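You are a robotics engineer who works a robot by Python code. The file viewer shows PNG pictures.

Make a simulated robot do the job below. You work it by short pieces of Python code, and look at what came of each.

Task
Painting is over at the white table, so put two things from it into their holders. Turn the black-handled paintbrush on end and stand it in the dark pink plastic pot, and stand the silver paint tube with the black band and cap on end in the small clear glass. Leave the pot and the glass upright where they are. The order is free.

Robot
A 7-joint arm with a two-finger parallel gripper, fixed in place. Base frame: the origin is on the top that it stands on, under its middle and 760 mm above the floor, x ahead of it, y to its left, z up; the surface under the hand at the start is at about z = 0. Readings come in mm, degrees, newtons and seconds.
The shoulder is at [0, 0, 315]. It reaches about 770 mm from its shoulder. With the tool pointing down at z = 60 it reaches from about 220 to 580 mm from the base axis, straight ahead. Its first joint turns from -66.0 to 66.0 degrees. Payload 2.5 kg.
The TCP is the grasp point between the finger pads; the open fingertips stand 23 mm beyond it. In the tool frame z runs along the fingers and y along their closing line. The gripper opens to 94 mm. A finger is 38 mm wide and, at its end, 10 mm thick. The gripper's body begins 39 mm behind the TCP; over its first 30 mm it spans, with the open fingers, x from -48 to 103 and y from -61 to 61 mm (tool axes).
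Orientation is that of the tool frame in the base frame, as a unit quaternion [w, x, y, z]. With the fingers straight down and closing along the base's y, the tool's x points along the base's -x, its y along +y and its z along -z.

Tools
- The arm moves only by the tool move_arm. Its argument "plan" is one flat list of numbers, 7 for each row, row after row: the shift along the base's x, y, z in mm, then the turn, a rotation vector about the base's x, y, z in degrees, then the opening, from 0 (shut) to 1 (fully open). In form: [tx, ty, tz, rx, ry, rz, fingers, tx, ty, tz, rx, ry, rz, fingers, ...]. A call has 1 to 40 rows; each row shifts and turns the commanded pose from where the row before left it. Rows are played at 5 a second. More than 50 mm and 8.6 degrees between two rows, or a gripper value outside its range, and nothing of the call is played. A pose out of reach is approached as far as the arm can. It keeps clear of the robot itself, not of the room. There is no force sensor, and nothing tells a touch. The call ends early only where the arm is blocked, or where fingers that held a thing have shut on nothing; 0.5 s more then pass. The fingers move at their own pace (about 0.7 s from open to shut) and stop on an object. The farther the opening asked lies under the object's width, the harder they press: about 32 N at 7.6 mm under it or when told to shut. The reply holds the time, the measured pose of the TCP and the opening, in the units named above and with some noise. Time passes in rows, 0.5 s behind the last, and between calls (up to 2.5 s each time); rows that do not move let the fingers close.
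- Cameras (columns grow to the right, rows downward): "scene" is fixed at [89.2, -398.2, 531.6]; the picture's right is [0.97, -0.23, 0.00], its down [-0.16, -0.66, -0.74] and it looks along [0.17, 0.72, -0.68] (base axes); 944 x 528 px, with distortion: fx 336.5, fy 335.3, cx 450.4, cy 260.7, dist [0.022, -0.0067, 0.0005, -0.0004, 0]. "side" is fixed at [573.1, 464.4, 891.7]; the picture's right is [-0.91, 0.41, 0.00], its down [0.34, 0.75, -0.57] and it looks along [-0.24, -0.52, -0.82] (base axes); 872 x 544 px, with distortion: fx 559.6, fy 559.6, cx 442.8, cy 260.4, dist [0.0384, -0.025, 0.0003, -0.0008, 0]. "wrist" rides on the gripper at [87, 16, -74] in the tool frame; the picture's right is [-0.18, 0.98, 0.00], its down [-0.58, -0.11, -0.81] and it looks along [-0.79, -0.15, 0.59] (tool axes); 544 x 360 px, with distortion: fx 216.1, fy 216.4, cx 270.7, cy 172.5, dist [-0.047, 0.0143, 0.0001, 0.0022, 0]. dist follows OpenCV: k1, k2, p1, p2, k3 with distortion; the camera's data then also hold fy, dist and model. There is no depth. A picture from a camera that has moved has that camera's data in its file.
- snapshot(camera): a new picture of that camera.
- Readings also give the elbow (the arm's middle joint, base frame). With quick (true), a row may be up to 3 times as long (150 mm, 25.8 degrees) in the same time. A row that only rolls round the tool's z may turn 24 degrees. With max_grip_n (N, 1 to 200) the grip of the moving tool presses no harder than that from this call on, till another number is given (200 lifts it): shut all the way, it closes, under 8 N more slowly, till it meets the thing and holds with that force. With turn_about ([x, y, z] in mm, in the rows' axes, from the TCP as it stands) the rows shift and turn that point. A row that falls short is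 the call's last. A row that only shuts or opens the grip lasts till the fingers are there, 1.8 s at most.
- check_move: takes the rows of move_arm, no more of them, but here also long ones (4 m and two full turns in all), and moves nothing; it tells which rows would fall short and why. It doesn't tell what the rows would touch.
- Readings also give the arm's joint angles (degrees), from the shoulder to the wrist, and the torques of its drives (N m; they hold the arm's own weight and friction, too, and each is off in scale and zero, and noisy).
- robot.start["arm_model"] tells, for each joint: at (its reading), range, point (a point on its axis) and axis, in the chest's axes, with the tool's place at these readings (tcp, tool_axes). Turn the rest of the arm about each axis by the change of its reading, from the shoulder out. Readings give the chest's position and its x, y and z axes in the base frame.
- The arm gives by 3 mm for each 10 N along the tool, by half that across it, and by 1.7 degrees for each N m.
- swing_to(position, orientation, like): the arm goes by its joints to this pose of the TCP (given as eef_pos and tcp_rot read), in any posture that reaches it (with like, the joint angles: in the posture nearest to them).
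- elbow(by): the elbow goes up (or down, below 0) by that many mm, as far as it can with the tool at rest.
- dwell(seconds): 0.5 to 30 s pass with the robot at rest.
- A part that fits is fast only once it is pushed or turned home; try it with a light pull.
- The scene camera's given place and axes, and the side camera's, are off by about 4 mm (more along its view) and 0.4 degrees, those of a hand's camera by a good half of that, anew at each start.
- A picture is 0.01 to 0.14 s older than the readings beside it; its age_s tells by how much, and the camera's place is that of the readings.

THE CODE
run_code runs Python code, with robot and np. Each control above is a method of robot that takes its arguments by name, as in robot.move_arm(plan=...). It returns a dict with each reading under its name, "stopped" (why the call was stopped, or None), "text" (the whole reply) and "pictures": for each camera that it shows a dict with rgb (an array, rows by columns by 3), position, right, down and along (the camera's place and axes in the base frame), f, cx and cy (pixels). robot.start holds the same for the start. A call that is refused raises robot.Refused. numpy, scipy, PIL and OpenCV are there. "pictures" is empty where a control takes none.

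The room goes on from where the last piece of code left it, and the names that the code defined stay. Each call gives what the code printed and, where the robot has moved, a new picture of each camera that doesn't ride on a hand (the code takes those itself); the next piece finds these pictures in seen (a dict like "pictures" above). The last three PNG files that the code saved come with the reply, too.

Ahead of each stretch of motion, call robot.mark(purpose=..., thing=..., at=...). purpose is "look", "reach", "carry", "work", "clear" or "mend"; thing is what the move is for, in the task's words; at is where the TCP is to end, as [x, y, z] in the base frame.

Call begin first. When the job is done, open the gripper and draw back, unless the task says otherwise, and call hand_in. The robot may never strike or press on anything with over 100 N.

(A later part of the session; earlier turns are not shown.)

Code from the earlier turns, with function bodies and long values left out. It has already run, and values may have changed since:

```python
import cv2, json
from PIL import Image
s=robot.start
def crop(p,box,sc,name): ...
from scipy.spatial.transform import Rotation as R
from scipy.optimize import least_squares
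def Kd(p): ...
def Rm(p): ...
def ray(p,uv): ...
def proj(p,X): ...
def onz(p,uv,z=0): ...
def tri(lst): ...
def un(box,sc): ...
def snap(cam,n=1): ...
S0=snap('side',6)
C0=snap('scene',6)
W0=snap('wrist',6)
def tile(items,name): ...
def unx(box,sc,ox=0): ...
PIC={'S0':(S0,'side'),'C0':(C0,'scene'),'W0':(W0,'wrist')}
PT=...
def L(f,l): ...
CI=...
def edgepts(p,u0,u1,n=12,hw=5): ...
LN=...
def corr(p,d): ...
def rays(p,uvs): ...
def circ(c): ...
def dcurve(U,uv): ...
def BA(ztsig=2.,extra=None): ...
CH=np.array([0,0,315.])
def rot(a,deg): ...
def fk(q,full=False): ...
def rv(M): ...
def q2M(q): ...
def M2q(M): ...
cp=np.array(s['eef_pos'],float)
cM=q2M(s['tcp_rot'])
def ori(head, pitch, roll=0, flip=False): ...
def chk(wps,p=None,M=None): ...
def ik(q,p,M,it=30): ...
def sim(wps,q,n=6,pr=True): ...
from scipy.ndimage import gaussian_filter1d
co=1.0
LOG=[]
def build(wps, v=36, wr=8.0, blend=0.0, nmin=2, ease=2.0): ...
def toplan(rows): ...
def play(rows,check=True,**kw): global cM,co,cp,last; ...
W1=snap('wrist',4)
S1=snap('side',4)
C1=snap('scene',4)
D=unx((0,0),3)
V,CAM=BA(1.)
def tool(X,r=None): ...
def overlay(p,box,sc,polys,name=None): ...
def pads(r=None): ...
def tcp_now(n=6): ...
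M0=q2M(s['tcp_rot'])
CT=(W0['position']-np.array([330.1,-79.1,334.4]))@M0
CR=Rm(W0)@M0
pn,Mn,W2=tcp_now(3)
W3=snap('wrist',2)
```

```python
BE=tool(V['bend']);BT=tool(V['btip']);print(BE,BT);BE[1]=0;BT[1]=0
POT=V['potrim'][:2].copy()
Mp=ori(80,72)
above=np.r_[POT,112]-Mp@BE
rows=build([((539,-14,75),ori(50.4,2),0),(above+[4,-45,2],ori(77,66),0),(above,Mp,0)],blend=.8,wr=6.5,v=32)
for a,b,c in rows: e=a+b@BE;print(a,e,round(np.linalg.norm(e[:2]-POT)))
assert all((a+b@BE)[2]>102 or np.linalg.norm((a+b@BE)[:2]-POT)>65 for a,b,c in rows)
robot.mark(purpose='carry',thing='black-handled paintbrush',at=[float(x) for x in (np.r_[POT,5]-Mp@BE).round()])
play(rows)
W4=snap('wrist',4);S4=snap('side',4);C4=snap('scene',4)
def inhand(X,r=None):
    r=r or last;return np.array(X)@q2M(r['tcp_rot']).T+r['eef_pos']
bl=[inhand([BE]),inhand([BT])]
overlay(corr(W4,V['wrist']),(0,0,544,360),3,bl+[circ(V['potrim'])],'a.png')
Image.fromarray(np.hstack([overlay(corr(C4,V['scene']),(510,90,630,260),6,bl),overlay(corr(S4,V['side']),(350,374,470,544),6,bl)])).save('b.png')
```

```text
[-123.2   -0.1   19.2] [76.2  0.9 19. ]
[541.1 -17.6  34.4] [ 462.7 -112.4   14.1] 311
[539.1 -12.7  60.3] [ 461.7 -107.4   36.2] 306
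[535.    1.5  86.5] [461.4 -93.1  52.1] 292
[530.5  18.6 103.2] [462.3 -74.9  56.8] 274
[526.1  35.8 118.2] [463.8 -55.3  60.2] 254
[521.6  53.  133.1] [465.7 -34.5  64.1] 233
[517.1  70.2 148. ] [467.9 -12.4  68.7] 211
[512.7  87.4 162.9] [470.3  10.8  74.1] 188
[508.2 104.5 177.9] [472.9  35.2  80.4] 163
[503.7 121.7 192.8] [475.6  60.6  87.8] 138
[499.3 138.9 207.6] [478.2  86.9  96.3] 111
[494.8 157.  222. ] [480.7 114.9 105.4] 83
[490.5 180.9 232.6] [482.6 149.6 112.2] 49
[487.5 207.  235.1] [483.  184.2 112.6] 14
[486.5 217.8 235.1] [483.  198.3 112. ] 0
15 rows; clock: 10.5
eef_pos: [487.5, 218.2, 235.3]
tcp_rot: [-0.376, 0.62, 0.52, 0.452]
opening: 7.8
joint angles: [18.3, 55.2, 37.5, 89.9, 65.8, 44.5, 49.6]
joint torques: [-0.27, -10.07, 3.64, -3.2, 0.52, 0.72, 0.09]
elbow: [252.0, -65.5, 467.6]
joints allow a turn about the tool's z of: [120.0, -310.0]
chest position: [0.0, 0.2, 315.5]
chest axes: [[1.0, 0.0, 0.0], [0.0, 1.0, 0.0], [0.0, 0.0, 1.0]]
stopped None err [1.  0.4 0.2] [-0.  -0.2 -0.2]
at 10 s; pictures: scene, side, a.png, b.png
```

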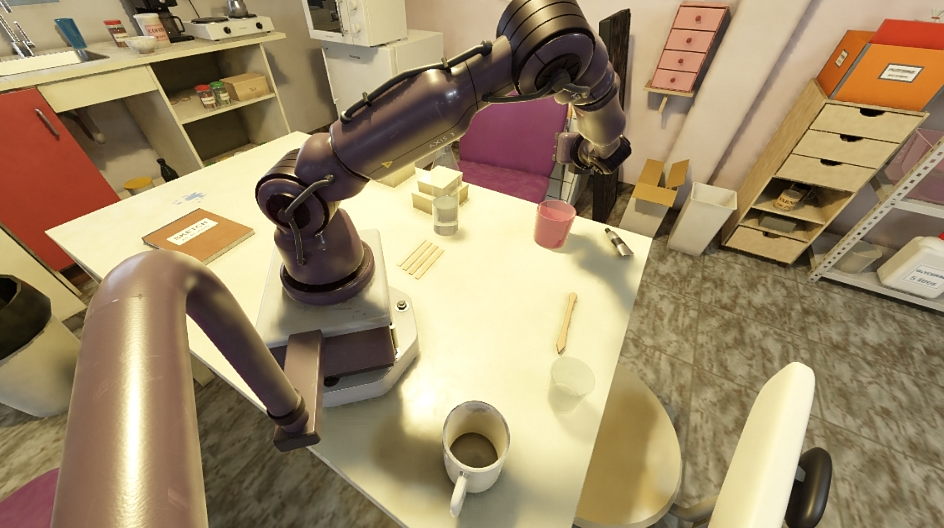

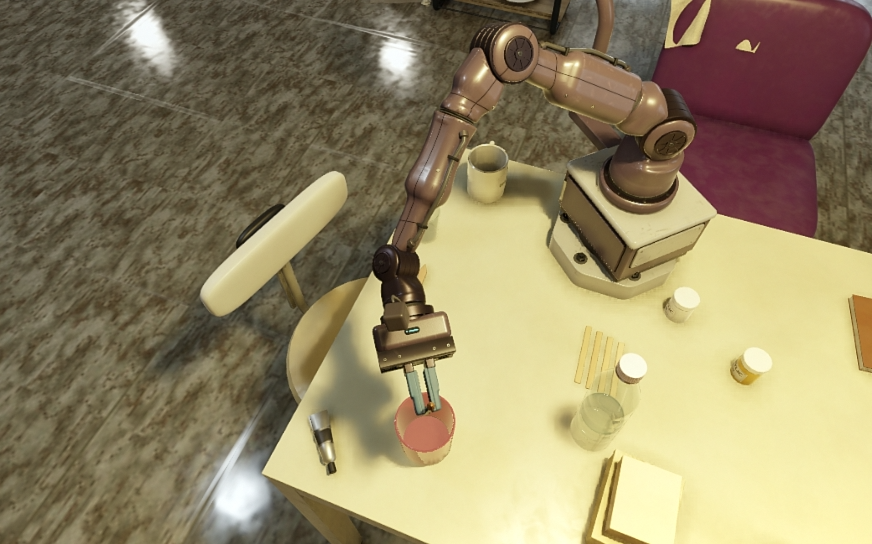

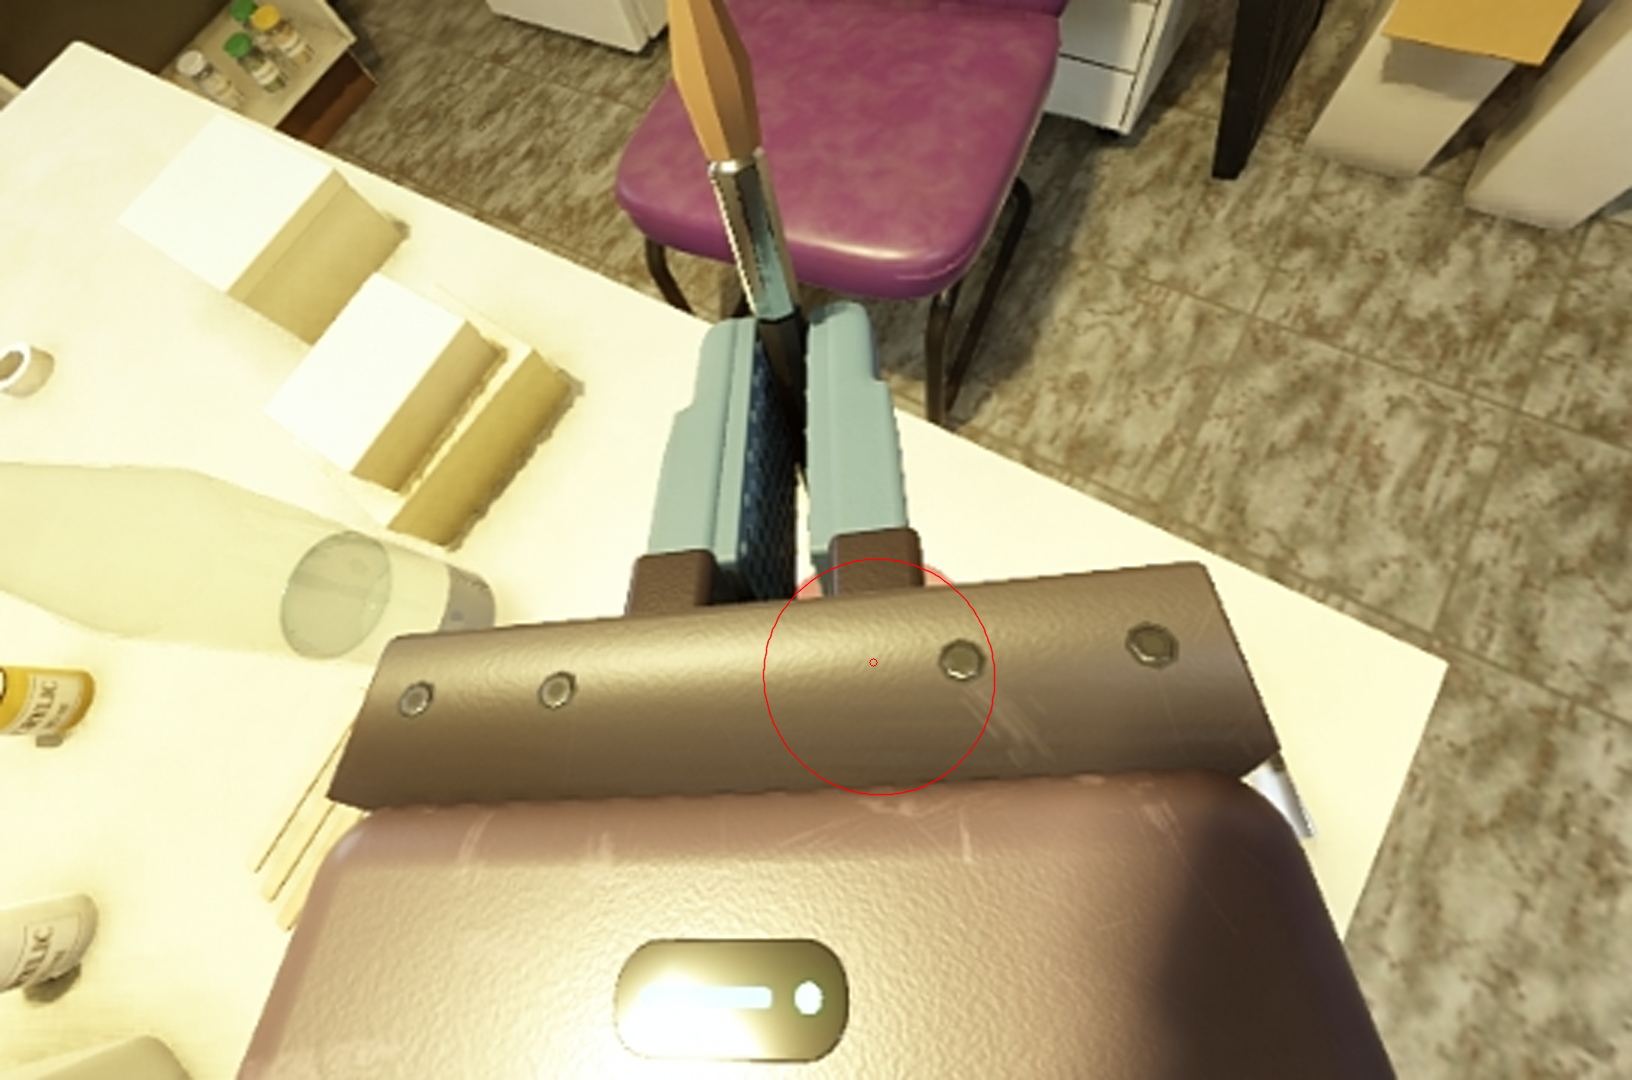

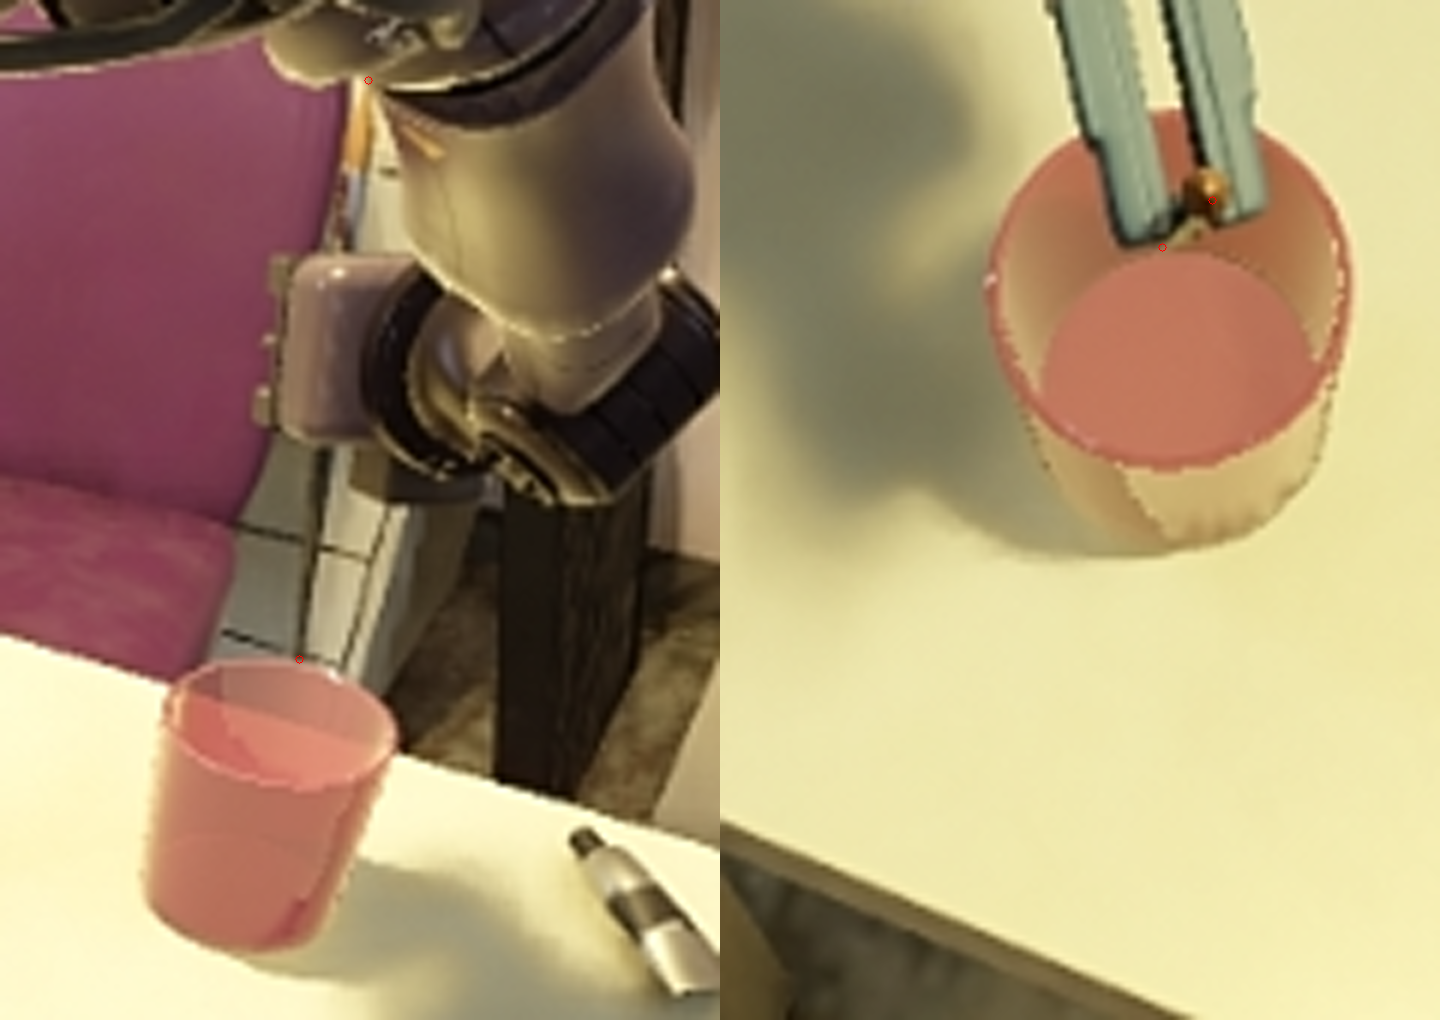

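```python
fl={'S0':L(unx((385,385),9),[(370,277),(260,313),(190,400),(167,470),(480,312),(555,390),(575,440)]),'C0':L(unx((525,190),12,720),[(1000,465),(900,482),(1100,485),(1170,540)])}
so=least_squares(lambda x:np.concatenate([dcurve(proj(CAM[n],circ([*POT,*x])),uv) for n,uv in fl.items()]),[4,37]);print(so.x,so.fun)
for pi in (72,70,68):
    M=ori(80,pi);t=np.r_[POT,so.x[0]+1.5]-M@BE
    rim=circ(V['potrim']);Lc=(rim-t)@M
    def dbox(X,lo,hi): return np.linalg.norm(np.maximum(0,np.maximum(np.array(lo)-X,X-np.array(hi))),axis=1).min()
    print(pi,t,'body',dbox(Lc,[-48,-61,-100],[103,61,-39]),'finger',dbox(Lc,[-19,-30,-39],[19,30,23]),'brush',dbox(Lc,[-123,-5,14],[76,5,24])-3)
overlay(corr(C1,V['scene']),(600,210,700,300),10,[inhand([[-48,-16,-55],[-48,16,-55],[-48,16,-85],[-48,-16,-85],[-48,-16,-55]],LOG[0])],'a.png')
overlay(CAM['S0'],(390,30,540,200),6,[inhand([[-48,-16,-55],[-48,16,-55],[-48,16,-85],[-48,-16,-85],[-48,-16,-55]],s)]+pads(s),'b.png')
```

```text
[ 3.2 36.4] [-0.5 -0.4  0.2  0.   0.3  0.1 -0.  -0.   0.2 -0.2  0.4]
72 [486.5 217.8 127.9] body 10.078641362485211 finger 18.50232664253121 brush 9.775393199810853
70 [487.2 222.1 127.1] body 11.144170533267445 finger 17.18989305770413 brush 6.669673013569257
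68 [488.  226.2 126.2] body 12.108754942998308 finger 15.75978512093757 brush 3.5646415426304783
at 10 s; pictures: a.png, b.png
```

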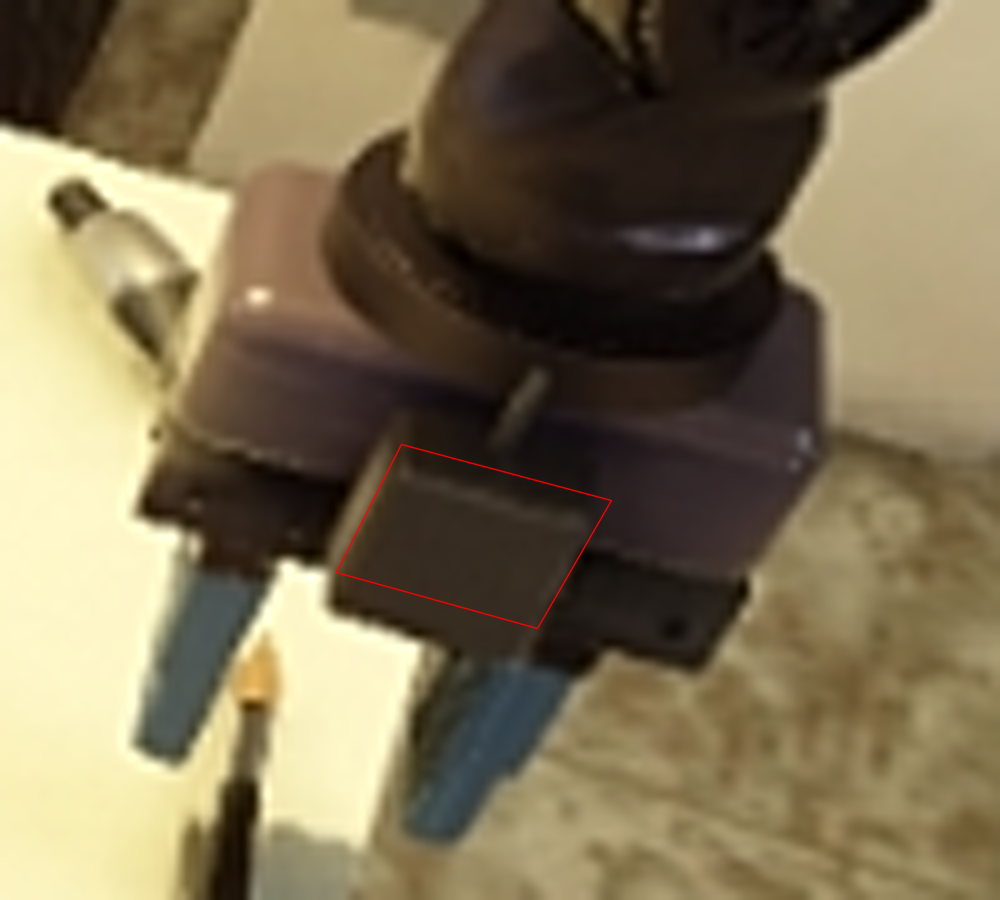

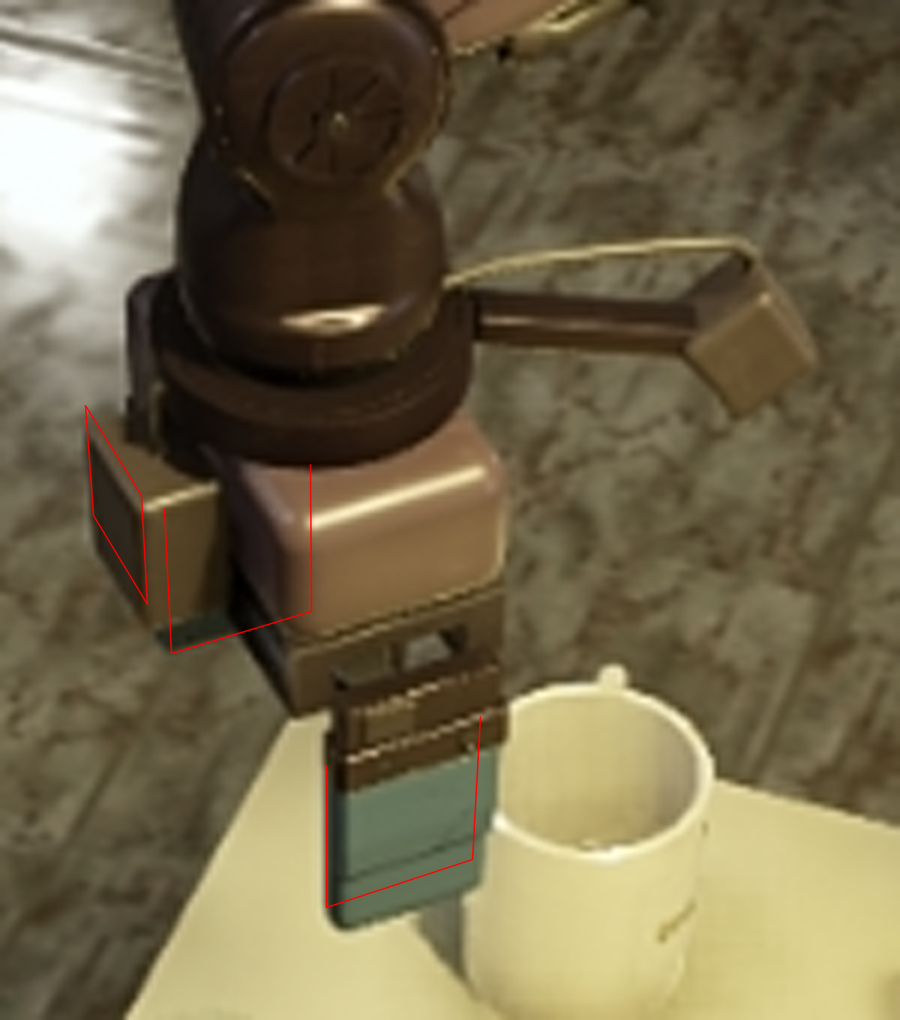

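```python
M=ori(80,69);t=np.r_[POT+[-.8,-1],4.3]-M@BE
robot.mark(purpose='carry',thing='black-handled paintbrush',at=[float(x) for x in t.round()])
play(build([(t,M,0)],v=22,ease=3))
W5=snap('wrist',2);S5=snap('side',2);C5=snap('scene',2)
bl=[inhand([BE]),inhand([BT]),circ(V['potrim'])]
tile([(W4,(170,0,370,220),4),(W5,(170,0,370,220),4)],'a.png')
Image.fromarray(np.hstack([overlay(corr(C5,V['scene']),(510,140,630,270),6,bl),overlay(corr(S5,V['side']),(350,364,470,494),6,bl)])).save('b.png')
```

```text
8 rows; clock: 12.4
eef_pos: [487.2, 224.6, 126.9]
tcp_rot: [-0.365, 0.631, 0.528, 0.435]
opening: 7.8
joint angles: [15.0, 69.8, 34.5, 84.4, 65.1, 40.9, 40.3]
joint torques: [-0.24, -9.8, 2.62, -1.88, 0.19, 0.37, 0.08]
elbow: [281.0, -61.8, 396.2]
joints allow a turn about the tool's z of: [130.0, -290.0]
chest position: [0.0, 0.2, 315.5]
chest axes: [[1.0, 0.0, 0.0], [0.0, 1.0, 0.0], [0.0, 0.0, 1.0]]
stopped None err [0.4 1.4 0.7] [ 0.2  0.  -0.1]
at 12 s; pictures: scene, side, a.png, b.png
```

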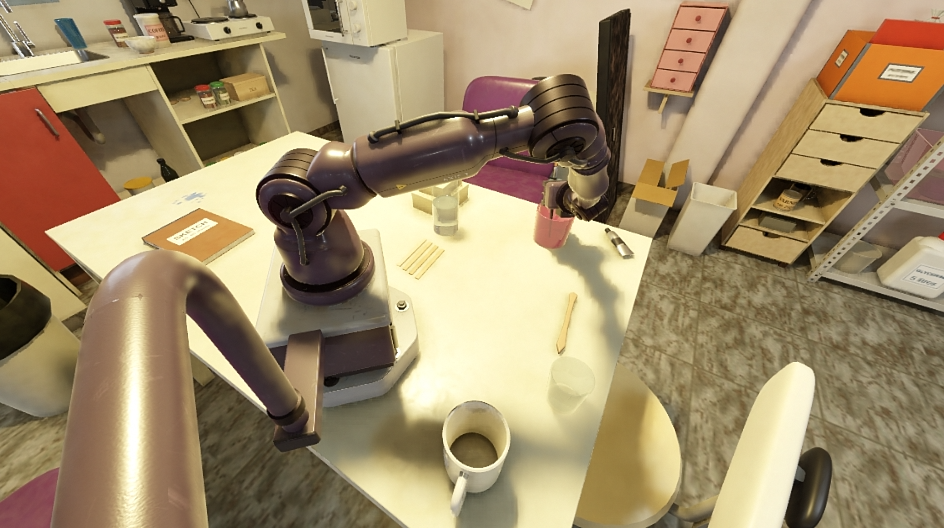

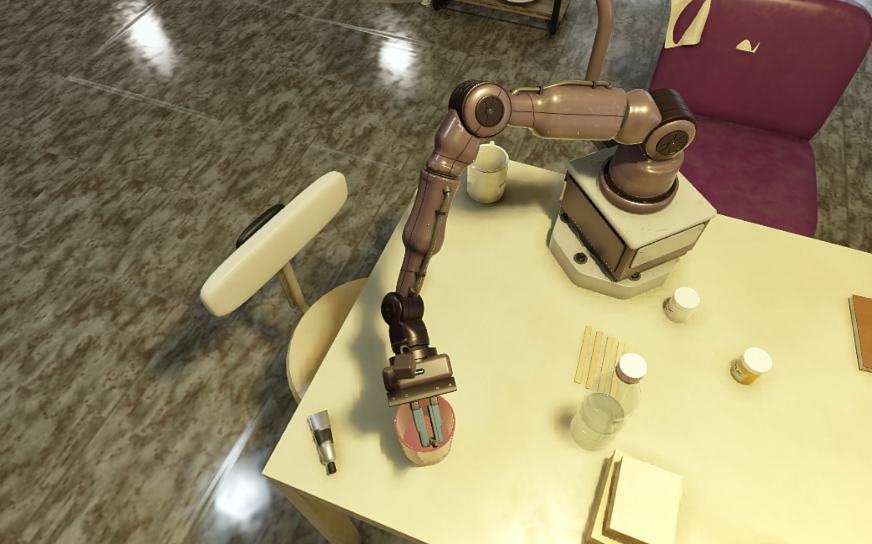

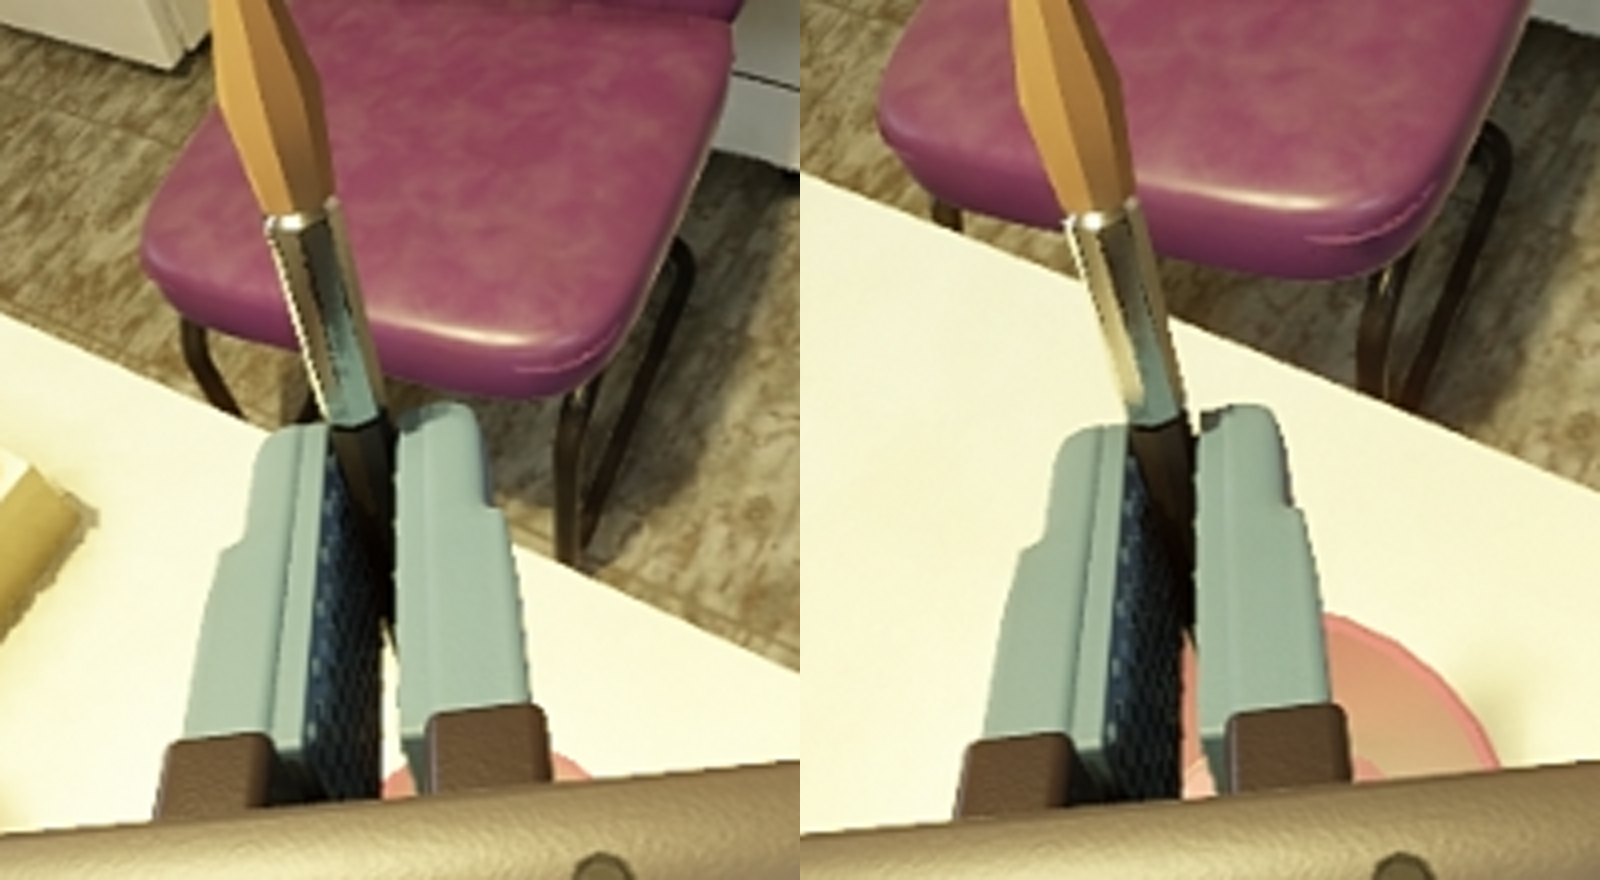

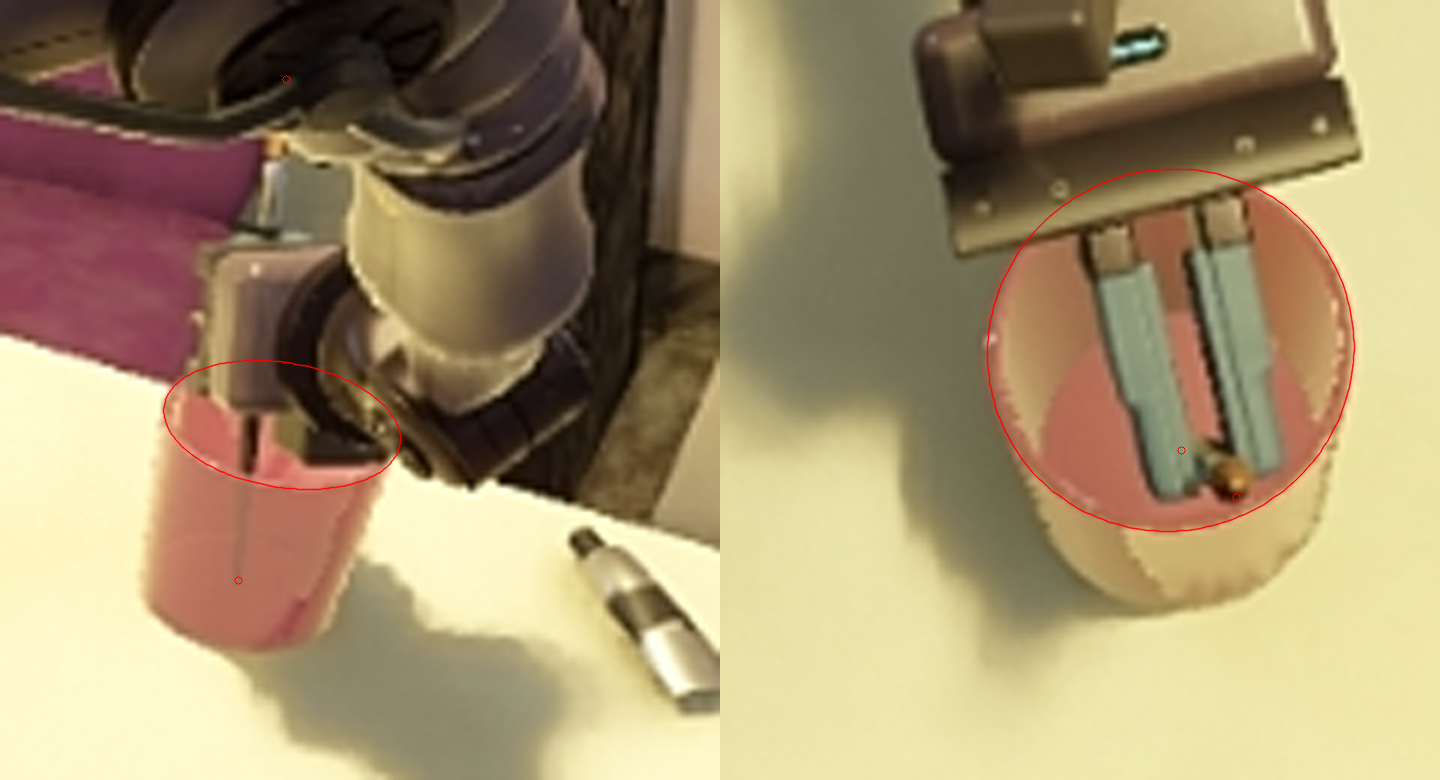

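```python
t=cp-45*cM[:,2]+[0,0,8]
robot.mark(purpose='clear',thing='black-handled paintbrush',at=[float(x) for x in t.round()])
co=.30
rows=[(cp,cM,.13),(cp,cM,.2),(cp,cM,.30)]+build([(t,cM,.5)],v=22)
play(rows)
W6=snap('wrist',3);S6=snap('side',3);C6=snap('scene',3)
bl=[circ(V['potrim'])]
overlay(corr(W6,V['wrist']),(0,0,544,360),3,bl,'a.png')
Image.fromarray(np.hstack([overlay(corr(C6,V['scene']),(510,140,630,270),6,bl),overlay(corr(S6,V['side']),(350,364,470,494),6,bl)])).save('b.png')
```

```text
7 rows; clock: 14.9
eef_pos: [480.4, 182.3, 150.9]
tcp_rot: [-0.365, 0.631, 0.53, 0.434]
opening: 47.0
joint angles: [21.0, 64.7, 34.6, 89.6, 62.6, 43.8, 41.7]
joint torques: [0.46, -9.89, 3.61, -2.23, 0.39, 0.88, 0.0]
elbow: [272.0, -83.9, 421.8]
joints allow a turn about the tool's z of: [130.0, -290.0]
chest position: [0.0, 0.2, 315.5]
chest axes: [[1.0, 0.0, 0.0], [0.0, 1.0, 0.0], [0.0, 0.0, 1.0]]
stopped None err [0.9 0.5 0.6] [0.1 0.  0.1]
at 15 s; pictures: scene, side, a.png, b.png
```

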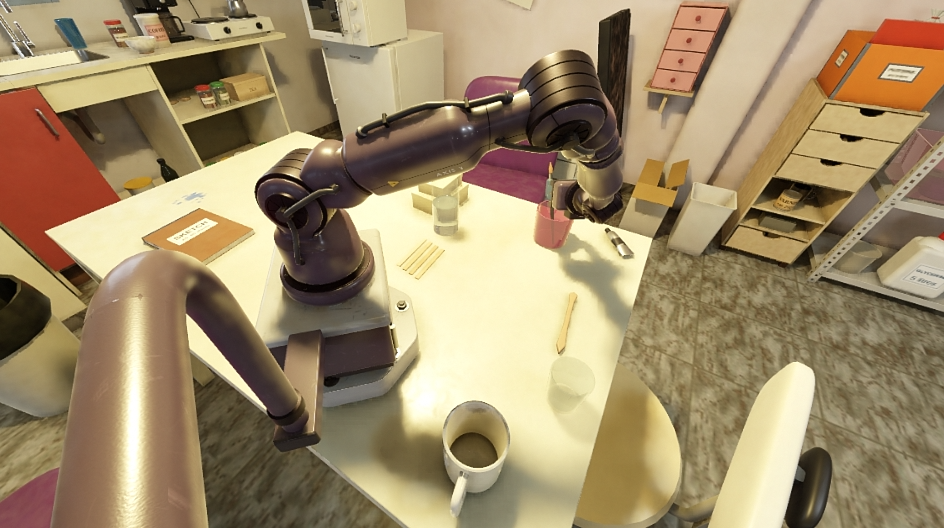

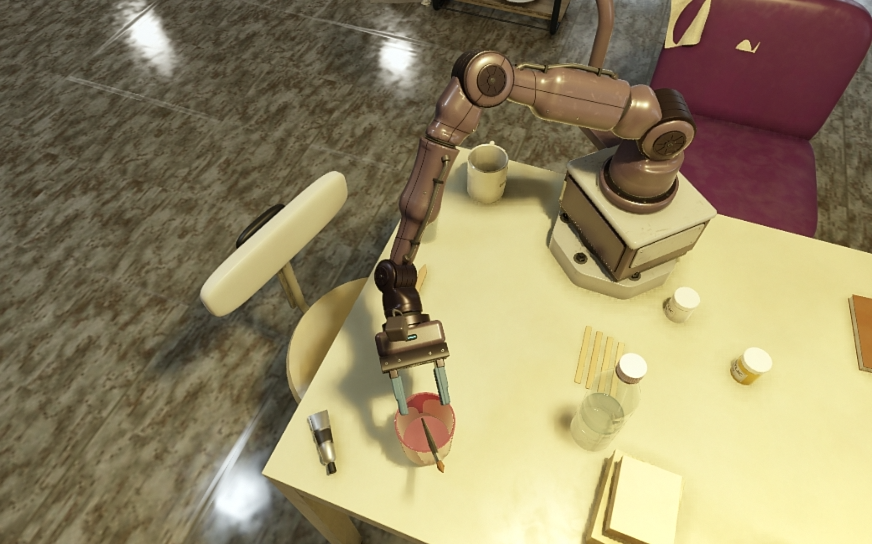

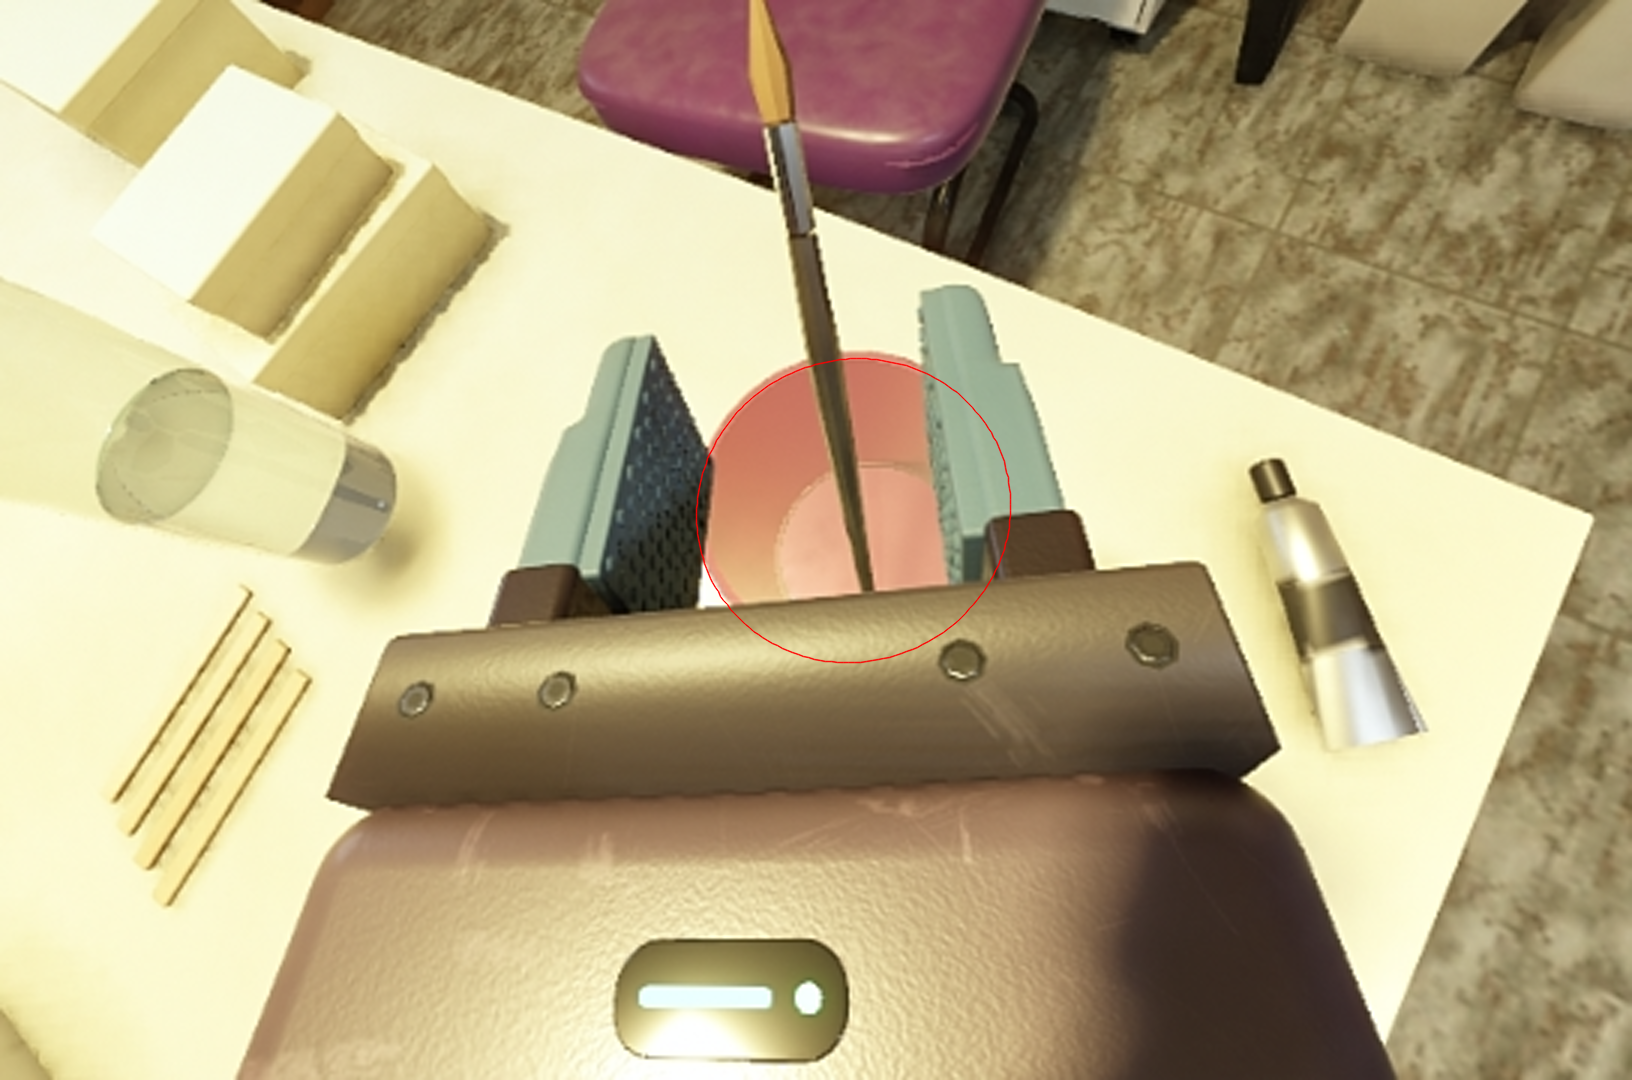

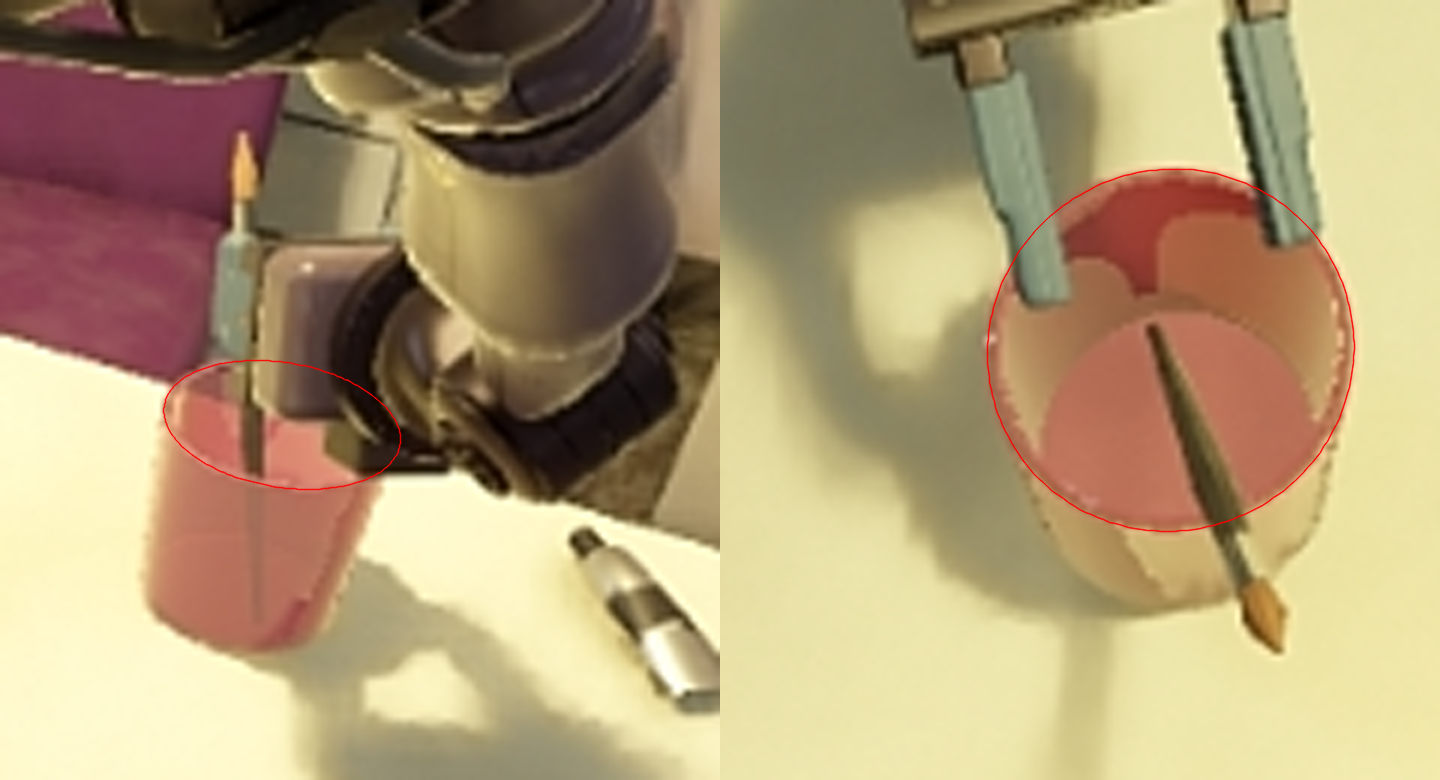

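```python
PIC['W6']=(W6,'wrist');PIC['W4']=(W4,'wrist');PIC['S6']=(S6,'side');PIC['C6']=(C6,'scene')
PT['corner']['W6']=D(1594,517);PT['corner']['W4']=D(1448,664)
PT['crL']['W6']=D(1428,731);PT['crR']['W6']=D(1326,751);PT['cap']['W6']=D(1272,480)
e=unx((350,364),6,720);f_=unx((510,140),6)
PT['btip2']={'S6':e(1283,655),'C6':f_(242,129)};PT['bend2']={'S6':e(1153,327),'C6':f_(260,622)};PT['bhair2']={'S6':e(1250,592),'C6':f_(244,200),'W6':D(779,120)}
CI['potrim']['W6']=L(D,[(860,351),(780,366),(735,403),(905,357),(733,604)])
LN['e1']['W1']=LN['e1']['W1'][:4]
LN['e1']['W6']=edgepts(W6,D(1585,540),D(1395,1020),6);LN['e2']['W6']=edgepts(W6,D(1570,507),D(1020,285),5)+edgepts(W6,D(740,176),D(330,12),5)
V,CAM=BA(.7)
d=V['btip2']-V['bend2'];print('brush lean',np.degrees(np.arccos(d[2]/np.linalg.norm(d))),np.linalg.norm(d))
tile([(W6,(400,140,490,260),9)],'a.png')
```

```text
side [0.87, -0.37, -3.82, 0.11, -0.08, 0.03] sd [1.9 2.  2.1 0.1 0.1 0.1] res 0.8
scene [-0.6, -3.76, 7.31, 0.27, -0.02, 0.04] sd [1.6 2.2 2.2 0.1 0.1 0.1] res 1.6
wrist [1.56, 1.82, -0.59, 0.01, 0.06, 0.02] sd [0.7 0.8 0.8 0.1 0.1 0.1] res 1.3
zt [0.52] sd [0.6] res 0.7
nW0 [-0.03, 0.03, -0.18, -0.01, 0.03, -0.01] sd [0.4 0.4 0.4 0.1 0.1 0.1] res 0.5
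nW1 [-0.01, -0.11, -0.05, 0.03, 0.0, -0.0] sd [0.4 0.4 0.4 0.1 0.1 0.1] res 0.4
nW6 [0.16, 0.19, 0.22, -0.02, -0.01, 0.02] sd [0.4 0.4 0.4 0.1 0.1 0.1] res 0.5
nW4 [-0.0, 0.02, -0.0, -0.0, -0.0, 0.01] sd [0.4 0.4 0.4 0.1 0.1 0.1] res 0.1
btip [590.39, 40.41, 6.15] sd [1.  0.9 1.3] res 0.7
bend [462.72, -113.09, 6.43] sd [0.8 0.8 1. ] res 1.2
bhair [573.11, 19.05, 7.09] sd [0.7 0.6 1.1] res 0.9
ttip [352.57, -110.92, 6.69] sd [0.9 0.8 1.5] res 0.2
tl [370.05, -101.32, 5.22] sd [0.9 0.9 1.6] res 1.2
tr [357.43, -92.09, 6.7] sd [0.9 0.8 1.5] res 0.4
corner [733.11, 141.1, 0.63] sd [1.  0.7 0.8] res 0.6
crL [642.78, 89.28, 11.93] sd [1.  0.7 1.3] res 1.4
crR [612.1, 90.34, 9.64] sd [0.9 0.7 1.3] res 0.4
cap [631.96, 181.99, 12.45] sd [0.9 0.8 1.3] res 0.4
bfer [556.27, -0.45, 7.07] sd [0.7 0.6 1. ] res 1.7
btip2 [496.14, 294.31, 160.92] sd [0.9 1.  1.4] res 0.4
bend2 [477.26, 167.87, 9.9] sd [0.9 1.  1.5] res 0.3
bhair2 [493.99, 274.93, 140.27] sd [0.8 1.  0.8] res 1.7
potrim [483.41, 198.87, 85.43, 44.72] sd [0.6 0.7 0.7 0.2] res 1.2
potbot [483.41, 198.87, 0.55, 39.68] sd [0.7 0.7 0.8 0.5] res 0.9
glrim [322.26, -185.09, 70.92, 31.03] sd [0.8 0.8 1.2 0.2] res 1.4
glbot [322.26, -185.05, 0.46, 25.83] sd [0.8 0.8 0.8 0.8] res 0.6
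e1 [-134.91, 419.78] sd [0.1 1. ] res 0.7
e2 [135.11, -618.01] sd [0.2 1.2] res 0.8
brush lean 40.24647363601863 197.8678566584532
at 15 s; pictures: a.png
```

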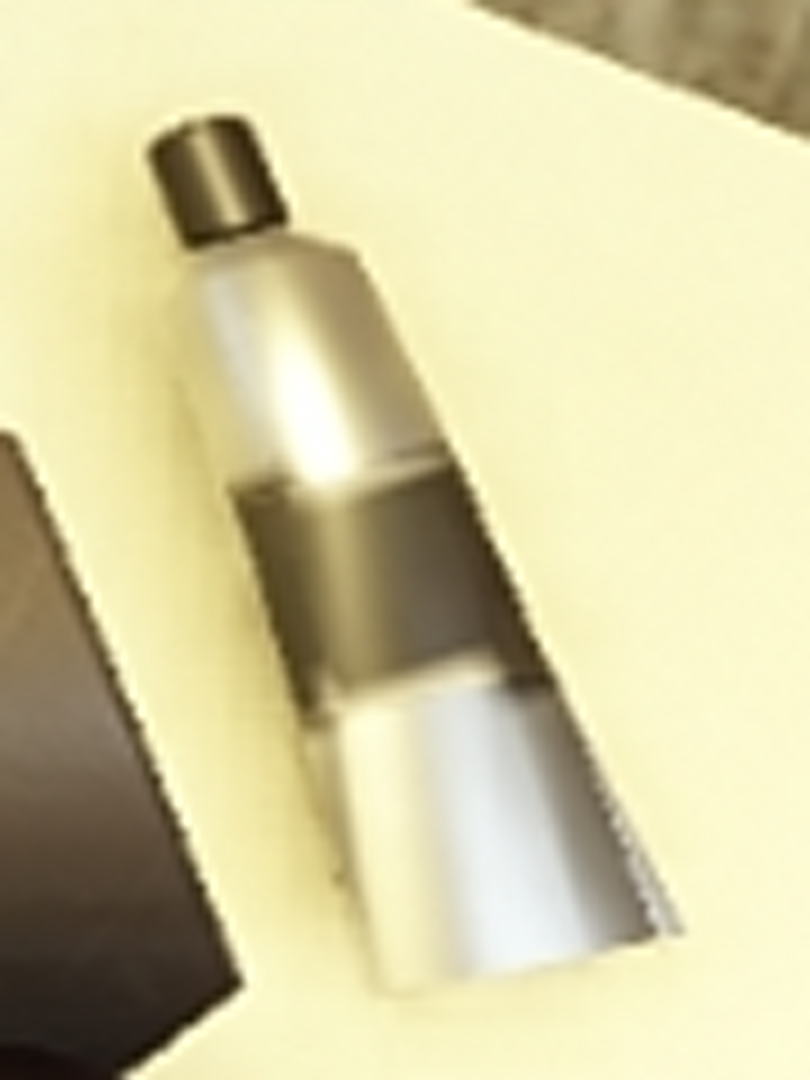

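```python
KC=np.array([-19,0,23.])   # low fingertip corner in the tool frame
Mt=ori(68,45);G=np.array([615.5,113.5,1.8]);tg=G-Mt@KC;print(tg,np.linalg.norm(tg-171*Mt[:,2]-CH))
def cyl(c,r0,r1,h): return np.vstack([circ([c[0],c[1],z,r0+(r1-r0)*z/h])[::4] for z in np.linspace(0,h,8)])
OB={'pot':cyl(V['potrim'],40,45,85.5),'brush':np.linspace(V['bend2'],V['btip2'],30),'glass':cyl(V['glrim'],26,31,71),'mug':cyl([156.5,-241],42,43,92)}
def clear(rows):
    out={}
    for k,X in OB.items():
        d=[]
        for a,b,c in rows:
            Lc=(X-a)@b;o=max(c*47,14)
            d.append(min(dbox(Lc,[-48,-61,-130],[40,61,-39]),dbox(Lc,[40,-5,-110],[115,38,-60]),dbox(Lc,[-19,o,-39],[19,o+13,23]),dbox(Lc,[-19,-o-13,-39],[19,-o,23]),dbox(Lc,[-45,-45,-215],[45,45,-130])))
        out[k]=round(min(d),1)
    return out
rows=build([((585,118,128),ori(71,52),.85),(tg+[-3,-2,34],Mt,.93)],blend=1.0,v=32,wr=6)
print(clear(rows))
print(chk([(tg+[-3,-2,34],Mt),(tg,Mt)])['text'])
assert min(clear(rows).values())>15
robot.mark(purpose='reach',thing='silver paint tube',at=[float(x) for x in tg.round()])
play(rows)
W7=snap('wrist',4);S7=snap('side',3);C7=snap('scene',3)
goal={'eef_pos':tg,'tcp_rot':M2q(Mt),'opening':87}
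overlay(corr(W7,V['wrist']),(100,0,444,230),4,pads(goal)+[V[k][None] for k in('crL','crR','cap')],'a.png')
tile([(C7,(560,160,700,290),6),(S7,(250,350,380,490),6)],'b.png')
```

```text
[614.4 110.9  31.5] 591.913518574275
{'pot': np.float64(18.8), 'brush': np.float64(55.4), 'glass': np.float64(188.1), 'mug': np.float64(299.9)}
every row is in reach
8 rows; clock: 16.9
eef_pos: [611.3, 109.3, 65.3]
tcp_rot: [-0.216, 0.765, 0.516, 0.319]
opening: 85.9
joint angles: [3.5, 82.8, 9.0, 40.6, 45.7, 50.3, 80.2]
joint torques: [0.33, -13.62, 1.48, -4.18, 0.69, 0.06, 0.0]
elbow: [298.5, -13.9, 327.7]
joints allow a turn about the tool's z of: [90.0, -270.0]
chest position: [0.0, 0.2, 315.5]
chest axes: [[1.0, 0.0, 0.0], [0.0, 1.0, 0.0], [0.0, 0.0, 1.0]]
stopped None err [-0.1  0.4 -0.2] [ 0.3 -0.1  0. ]
at 17 s; pictures: scene, side, a.png, b.png
```

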